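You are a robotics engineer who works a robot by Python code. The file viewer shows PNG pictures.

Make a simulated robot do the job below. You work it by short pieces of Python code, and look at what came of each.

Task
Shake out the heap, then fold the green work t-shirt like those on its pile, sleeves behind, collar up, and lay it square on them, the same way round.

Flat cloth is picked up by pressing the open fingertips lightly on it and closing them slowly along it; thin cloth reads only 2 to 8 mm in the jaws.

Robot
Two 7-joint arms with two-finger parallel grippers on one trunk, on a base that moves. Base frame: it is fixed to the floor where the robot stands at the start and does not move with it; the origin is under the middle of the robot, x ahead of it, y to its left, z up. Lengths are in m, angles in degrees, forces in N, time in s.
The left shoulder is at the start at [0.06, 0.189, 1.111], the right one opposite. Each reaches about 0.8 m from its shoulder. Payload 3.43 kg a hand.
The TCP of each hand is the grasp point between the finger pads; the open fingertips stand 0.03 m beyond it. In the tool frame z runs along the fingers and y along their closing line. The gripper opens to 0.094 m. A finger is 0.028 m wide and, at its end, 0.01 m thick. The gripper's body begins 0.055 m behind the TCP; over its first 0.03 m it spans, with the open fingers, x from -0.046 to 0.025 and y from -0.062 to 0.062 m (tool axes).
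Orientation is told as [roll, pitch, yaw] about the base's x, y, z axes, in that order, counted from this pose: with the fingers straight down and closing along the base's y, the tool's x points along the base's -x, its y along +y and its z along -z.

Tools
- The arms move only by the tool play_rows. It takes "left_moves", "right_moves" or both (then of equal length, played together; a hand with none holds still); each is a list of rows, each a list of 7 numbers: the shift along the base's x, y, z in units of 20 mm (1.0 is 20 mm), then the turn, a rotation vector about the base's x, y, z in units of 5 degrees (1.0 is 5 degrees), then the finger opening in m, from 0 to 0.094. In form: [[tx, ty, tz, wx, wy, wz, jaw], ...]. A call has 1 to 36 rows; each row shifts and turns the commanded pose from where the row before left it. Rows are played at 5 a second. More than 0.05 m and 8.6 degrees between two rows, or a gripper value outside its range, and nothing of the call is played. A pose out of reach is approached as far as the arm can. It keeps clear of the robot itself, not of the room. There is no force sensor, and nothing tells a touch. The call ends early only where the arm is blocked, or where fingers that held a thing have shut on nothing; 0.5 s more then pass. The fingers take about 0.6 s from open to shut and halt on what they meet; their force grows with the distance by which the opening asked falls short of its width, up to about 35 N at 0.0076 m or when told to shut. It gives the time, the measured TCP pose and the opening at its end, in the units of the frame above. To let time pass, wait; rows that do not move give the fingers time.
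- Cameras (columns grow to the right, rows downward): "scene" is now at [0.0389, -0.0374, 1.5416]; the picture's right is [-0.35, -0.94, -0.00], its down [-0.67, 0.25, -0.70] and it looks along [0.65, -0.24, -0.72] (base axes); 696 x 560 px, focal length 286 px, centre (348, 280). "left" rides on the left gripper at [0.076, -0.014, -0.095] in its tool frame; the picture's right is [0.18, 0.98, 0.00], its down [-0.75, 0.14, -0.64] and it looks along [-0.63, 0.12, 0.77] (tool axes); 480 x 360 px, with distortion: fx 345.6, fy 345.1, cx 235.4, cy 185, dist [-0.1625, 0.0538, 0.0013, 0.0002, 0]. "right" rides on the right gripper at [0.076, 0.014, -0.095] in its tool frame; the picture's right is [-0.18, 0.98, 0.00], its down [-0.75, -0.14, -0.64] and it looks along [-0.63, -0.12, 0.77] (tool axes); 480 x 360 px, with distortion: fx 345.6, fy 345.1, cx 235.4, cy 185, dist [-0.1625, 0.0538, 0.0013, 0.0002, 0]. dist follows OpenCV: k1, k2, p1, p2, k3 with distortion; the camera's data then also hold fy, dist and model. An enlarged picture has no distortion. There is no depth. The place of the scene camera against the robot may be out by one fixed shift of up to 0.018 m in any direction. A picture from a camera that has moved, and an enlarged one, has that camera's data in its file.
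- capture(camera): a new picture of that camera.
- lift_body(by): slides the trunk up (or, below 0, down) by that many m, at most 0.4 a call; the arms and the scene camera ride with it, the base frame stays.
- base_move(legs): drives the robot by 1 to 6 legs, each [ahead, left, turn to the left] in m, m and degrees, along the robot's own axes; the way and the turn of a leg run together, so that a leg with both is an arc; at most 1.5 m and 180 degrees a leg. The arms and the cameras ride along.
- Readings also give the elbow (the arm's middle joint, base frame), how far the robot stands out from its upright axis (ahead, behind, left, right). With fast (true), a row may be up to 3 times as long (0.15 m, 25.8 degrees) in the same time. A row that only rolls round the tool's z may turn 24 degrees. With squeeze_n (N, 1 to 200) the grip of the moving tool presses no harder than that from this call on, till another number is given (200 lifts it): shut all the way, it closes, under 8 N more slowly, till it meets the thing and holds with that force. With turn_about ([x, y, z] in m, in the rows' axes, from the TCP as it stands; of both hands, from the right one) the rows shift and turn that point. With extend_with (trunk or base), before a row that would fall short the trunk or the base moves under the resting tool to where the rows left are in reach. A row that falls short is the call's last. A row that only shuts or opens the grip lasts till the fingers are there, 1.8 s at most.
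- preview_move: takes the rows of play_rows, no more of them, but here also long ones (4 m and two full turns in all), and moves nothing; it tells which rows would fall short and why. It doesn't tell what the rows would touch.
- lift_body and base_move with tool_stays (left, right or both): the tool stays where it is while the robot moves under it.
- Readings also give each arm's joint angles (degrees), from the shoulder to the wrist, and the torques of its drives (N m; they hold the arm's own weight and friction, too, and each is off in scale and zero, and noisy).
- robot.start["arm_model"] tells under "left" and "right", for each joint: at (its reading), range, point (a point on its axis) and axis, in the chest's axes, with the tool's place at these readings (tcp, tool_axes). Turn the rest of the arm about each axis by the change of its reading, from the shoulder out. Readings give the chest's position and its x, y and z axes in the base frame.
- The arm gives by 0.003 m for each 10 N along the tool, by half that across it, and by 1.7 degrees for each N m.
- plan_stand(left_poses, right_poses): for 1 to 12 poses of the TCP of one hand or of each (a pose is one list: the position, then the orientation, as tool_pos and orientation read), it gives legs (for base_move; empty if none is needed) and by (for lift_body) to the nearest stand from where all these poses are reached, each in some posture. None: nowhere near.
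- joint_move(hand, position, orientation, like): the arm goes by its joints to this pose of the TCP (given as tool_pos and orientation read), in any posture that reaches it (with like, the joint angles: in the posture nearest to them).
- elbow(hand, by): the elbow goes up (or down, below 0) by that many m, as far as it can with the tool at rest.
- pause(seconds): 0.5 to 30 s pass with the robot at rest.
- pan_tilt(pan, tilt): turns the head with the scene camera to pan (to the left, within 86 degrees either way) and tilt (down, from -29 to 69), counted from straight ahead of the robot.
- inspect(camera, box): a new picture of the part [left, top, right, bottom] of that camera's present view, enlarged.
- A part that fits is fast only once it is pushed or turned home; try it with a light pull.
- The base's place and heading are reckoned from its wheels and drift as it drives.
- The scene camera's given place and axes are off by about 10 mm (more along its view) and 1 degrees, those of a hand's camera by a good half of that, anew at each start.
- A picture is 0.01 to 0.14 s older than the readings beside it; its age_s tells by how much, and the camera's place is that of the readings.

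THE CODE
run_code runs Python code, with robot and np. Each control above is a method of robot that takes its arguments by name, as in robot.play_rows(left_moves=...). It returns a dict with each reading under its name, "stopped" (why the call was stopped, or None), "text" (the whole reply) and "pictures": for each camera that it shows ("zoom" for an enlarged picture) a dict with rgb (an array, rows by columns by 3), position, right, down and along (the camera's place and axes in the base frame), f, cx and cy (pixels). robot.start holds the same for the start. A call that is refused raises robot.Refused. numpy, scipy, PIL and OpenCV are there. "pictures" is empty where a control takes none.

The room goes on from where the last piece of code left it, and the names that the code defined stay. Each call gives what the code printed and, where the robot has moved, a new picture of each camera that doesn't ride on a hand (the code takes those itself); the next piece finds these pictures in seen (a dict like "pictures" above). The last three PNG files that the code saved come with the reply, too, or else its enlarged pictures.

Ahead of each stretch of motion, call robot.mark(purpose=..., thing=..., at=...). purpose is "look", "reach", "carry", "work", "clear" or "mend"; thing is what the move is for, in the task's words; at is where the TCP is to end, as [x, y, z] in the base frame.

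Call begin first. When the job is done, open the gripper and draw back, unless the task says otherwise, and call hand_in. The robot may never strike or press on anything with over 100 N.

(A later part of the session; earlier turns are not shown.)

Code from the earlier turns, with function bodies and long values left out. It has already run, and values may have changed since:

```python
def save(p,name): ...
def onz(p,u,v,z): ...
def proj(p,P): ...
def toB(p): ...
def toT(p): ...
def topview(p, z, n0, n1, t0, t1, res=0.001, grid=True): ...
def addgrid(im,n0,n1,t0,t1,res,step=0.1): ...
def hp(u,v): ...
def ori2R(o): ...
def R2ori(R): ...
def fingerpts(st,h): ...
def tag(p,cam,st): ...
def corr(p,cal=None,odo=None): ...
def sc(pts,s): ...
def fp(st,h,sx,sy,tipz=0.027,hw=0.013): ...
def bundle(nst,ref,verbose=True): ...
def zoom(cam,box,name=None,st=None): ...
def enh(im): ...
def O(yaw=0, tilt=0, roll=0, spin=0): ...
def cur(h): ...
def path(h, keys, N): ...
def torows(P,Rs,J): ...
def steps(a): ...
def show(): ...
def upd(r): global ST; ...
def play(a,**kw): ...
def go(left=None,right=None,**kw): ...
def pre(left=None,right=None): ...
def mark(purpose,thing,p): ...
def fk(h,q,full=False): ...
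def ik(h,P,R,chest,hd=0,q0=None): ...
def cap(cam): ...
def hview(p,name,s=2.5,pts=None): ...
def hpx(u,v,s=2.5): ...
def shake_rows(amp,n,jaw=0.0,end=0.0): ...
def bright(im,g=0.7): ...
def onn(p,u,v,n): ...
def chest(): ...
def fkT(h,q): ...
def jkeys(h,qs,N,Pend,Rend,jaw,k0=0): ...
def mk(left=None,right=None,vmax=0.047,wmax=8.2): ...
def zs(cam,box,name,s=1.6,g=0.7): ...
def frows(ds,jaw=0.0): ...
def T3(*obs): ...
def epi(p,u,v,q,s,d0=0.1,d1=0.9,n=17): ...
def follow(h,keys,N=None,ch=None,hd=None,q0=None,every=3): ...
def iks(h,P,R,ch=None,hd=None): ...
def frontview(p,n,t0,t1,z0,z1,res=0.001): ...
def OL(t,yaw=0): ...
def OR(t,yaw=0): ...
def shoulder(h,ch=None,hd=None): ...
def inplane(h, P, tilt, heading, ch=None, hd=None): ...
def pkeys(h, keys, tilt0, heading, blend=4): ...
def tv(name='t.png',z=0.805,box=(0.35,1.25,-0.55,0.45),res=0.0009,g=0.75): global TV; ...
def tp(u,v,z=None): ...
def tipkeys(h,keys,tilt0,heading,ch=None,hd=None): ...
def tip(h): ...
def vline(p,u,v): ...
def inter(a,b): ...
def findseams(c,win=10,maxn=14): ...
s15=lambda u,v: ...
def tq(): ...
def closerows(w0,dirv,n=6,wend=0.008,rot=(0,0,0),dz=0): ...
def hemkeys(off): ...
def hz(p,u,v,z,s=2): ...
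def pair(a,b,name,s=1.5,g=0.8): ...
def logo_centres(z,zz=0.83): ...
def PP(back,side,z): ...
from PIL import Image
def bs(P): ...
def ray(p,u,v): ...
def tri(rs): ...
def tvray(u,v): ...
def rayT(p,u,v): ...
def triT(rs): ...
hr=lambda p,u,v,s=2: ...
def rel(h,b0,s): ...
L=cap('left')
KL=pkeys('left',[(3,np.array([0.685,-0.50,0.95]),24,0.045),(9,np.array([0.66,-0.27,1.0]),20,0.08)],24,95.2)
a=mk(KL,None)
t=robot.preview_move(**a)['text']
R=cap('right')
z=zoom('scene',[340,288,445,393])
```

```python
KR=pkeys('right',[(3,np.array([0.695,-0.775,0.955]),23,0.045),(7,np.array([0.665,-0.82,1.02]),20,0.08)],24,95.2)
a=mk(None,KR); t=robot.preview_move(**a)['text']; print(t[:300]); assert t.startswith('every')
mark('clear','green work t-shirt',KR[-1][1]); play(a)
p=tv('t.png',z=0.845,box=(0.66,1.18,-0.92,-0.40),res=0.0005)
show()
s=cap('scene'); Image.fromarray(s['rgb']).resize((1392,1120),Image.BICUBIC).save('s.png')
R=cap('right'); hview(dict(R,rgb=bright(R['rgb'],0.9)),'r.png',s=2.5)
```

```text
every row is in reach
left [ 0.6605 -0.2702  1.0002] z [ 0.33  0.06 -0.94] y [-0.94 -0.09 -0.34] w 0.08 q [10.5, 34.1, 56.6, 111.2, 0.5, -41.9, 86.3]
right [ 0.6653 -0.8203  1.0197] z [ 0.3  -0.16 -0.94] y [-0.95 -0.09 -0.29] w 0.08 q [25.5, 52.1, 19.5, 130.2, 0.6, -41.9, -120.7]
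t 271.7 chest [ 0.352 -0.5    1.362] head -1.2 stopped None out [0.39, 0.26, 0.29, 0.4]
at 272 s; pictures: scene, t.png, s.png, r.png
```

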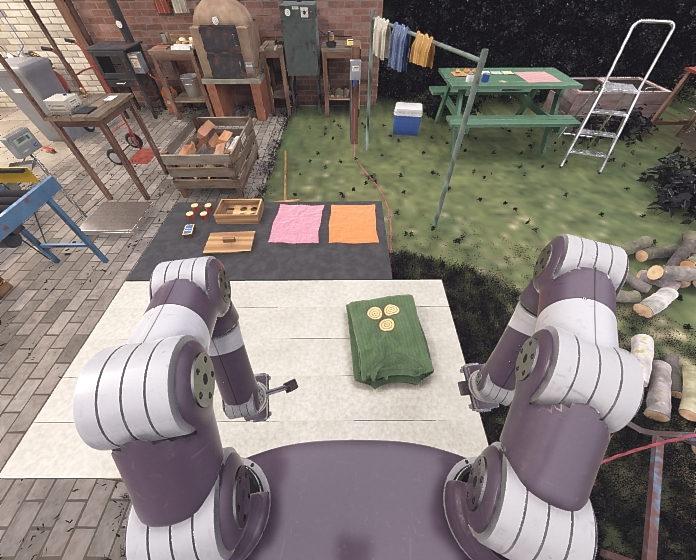

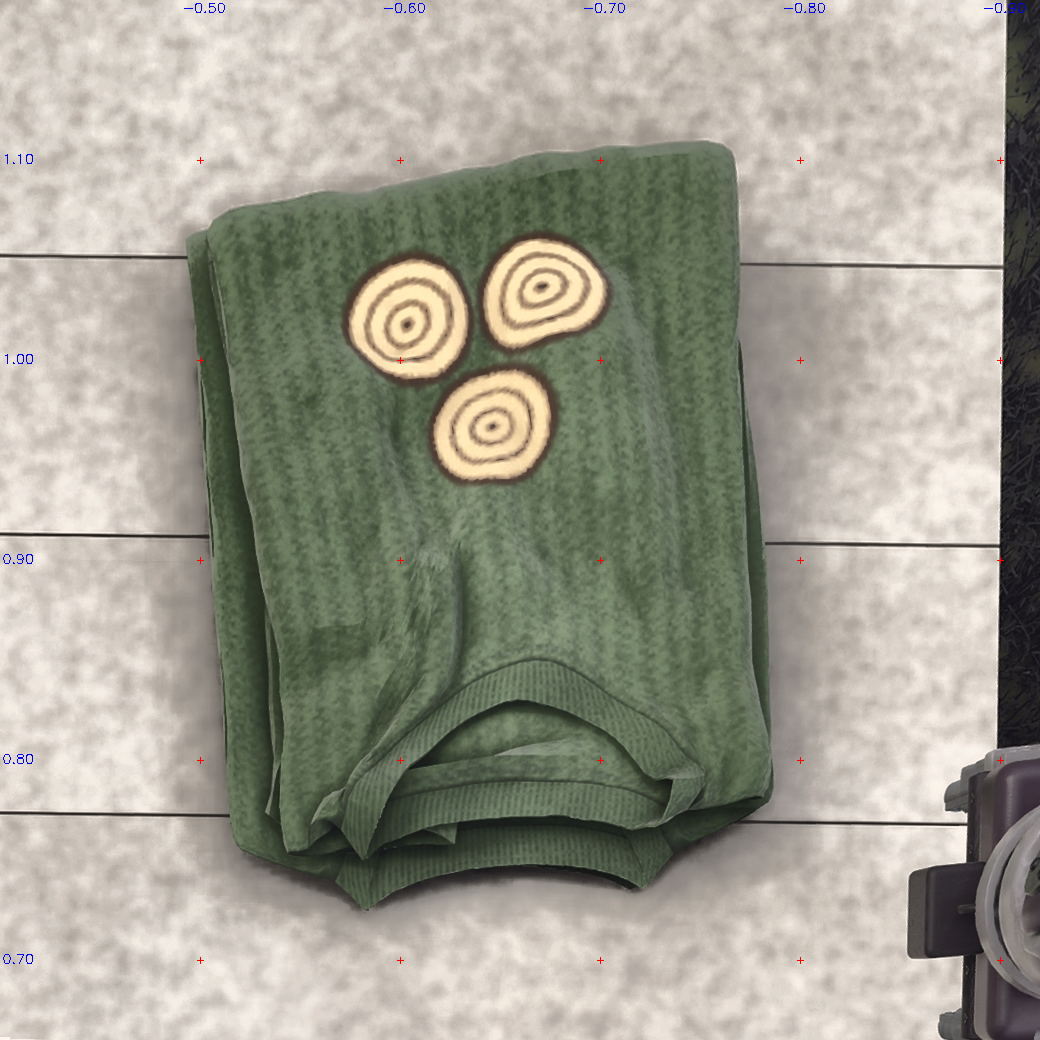

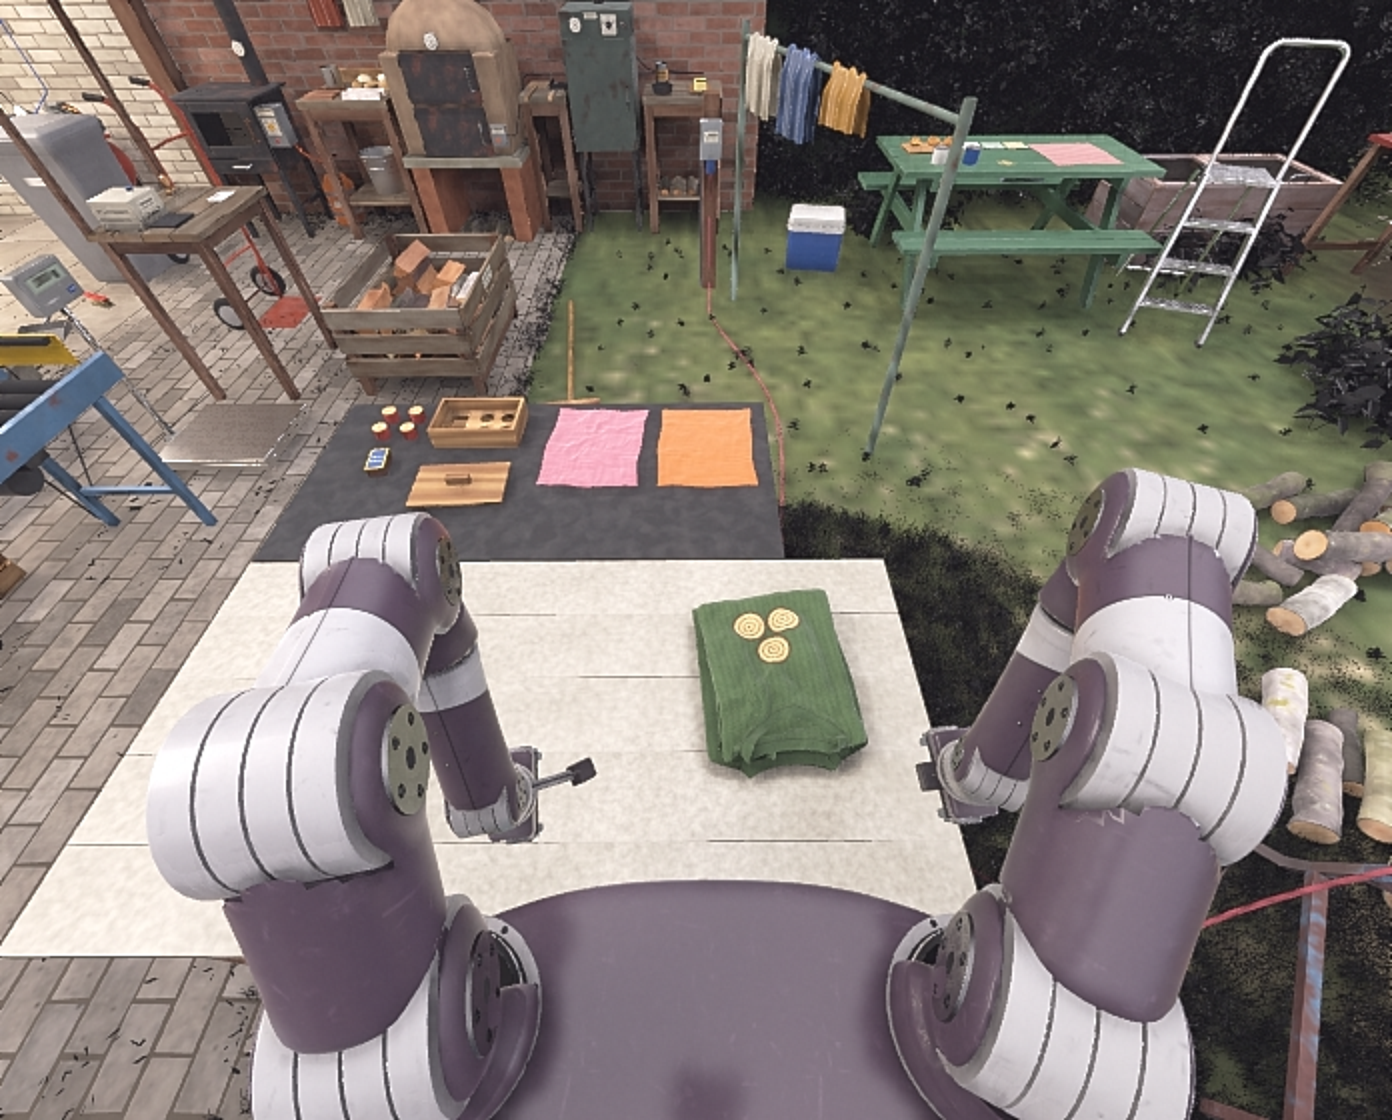

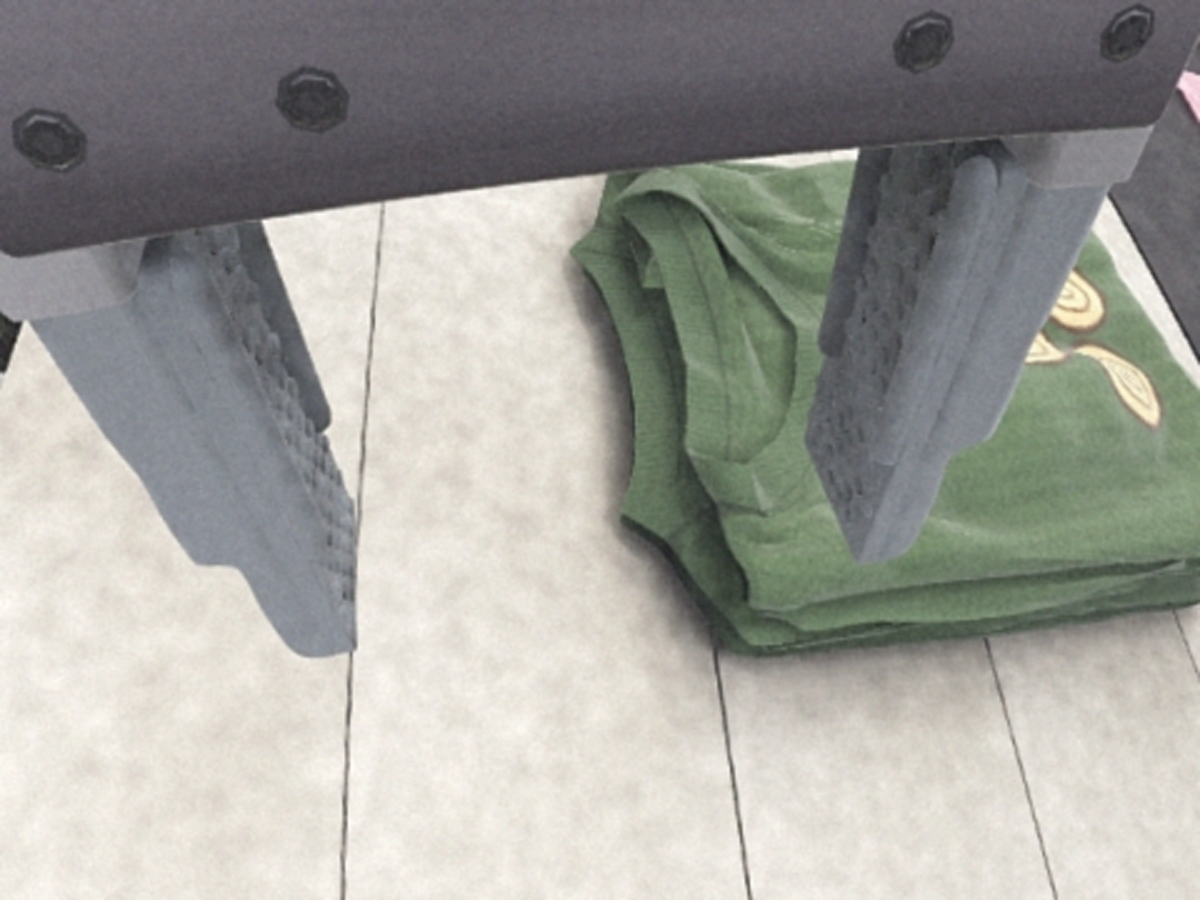

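Request:
hand_in()

```text
Handed in.
```

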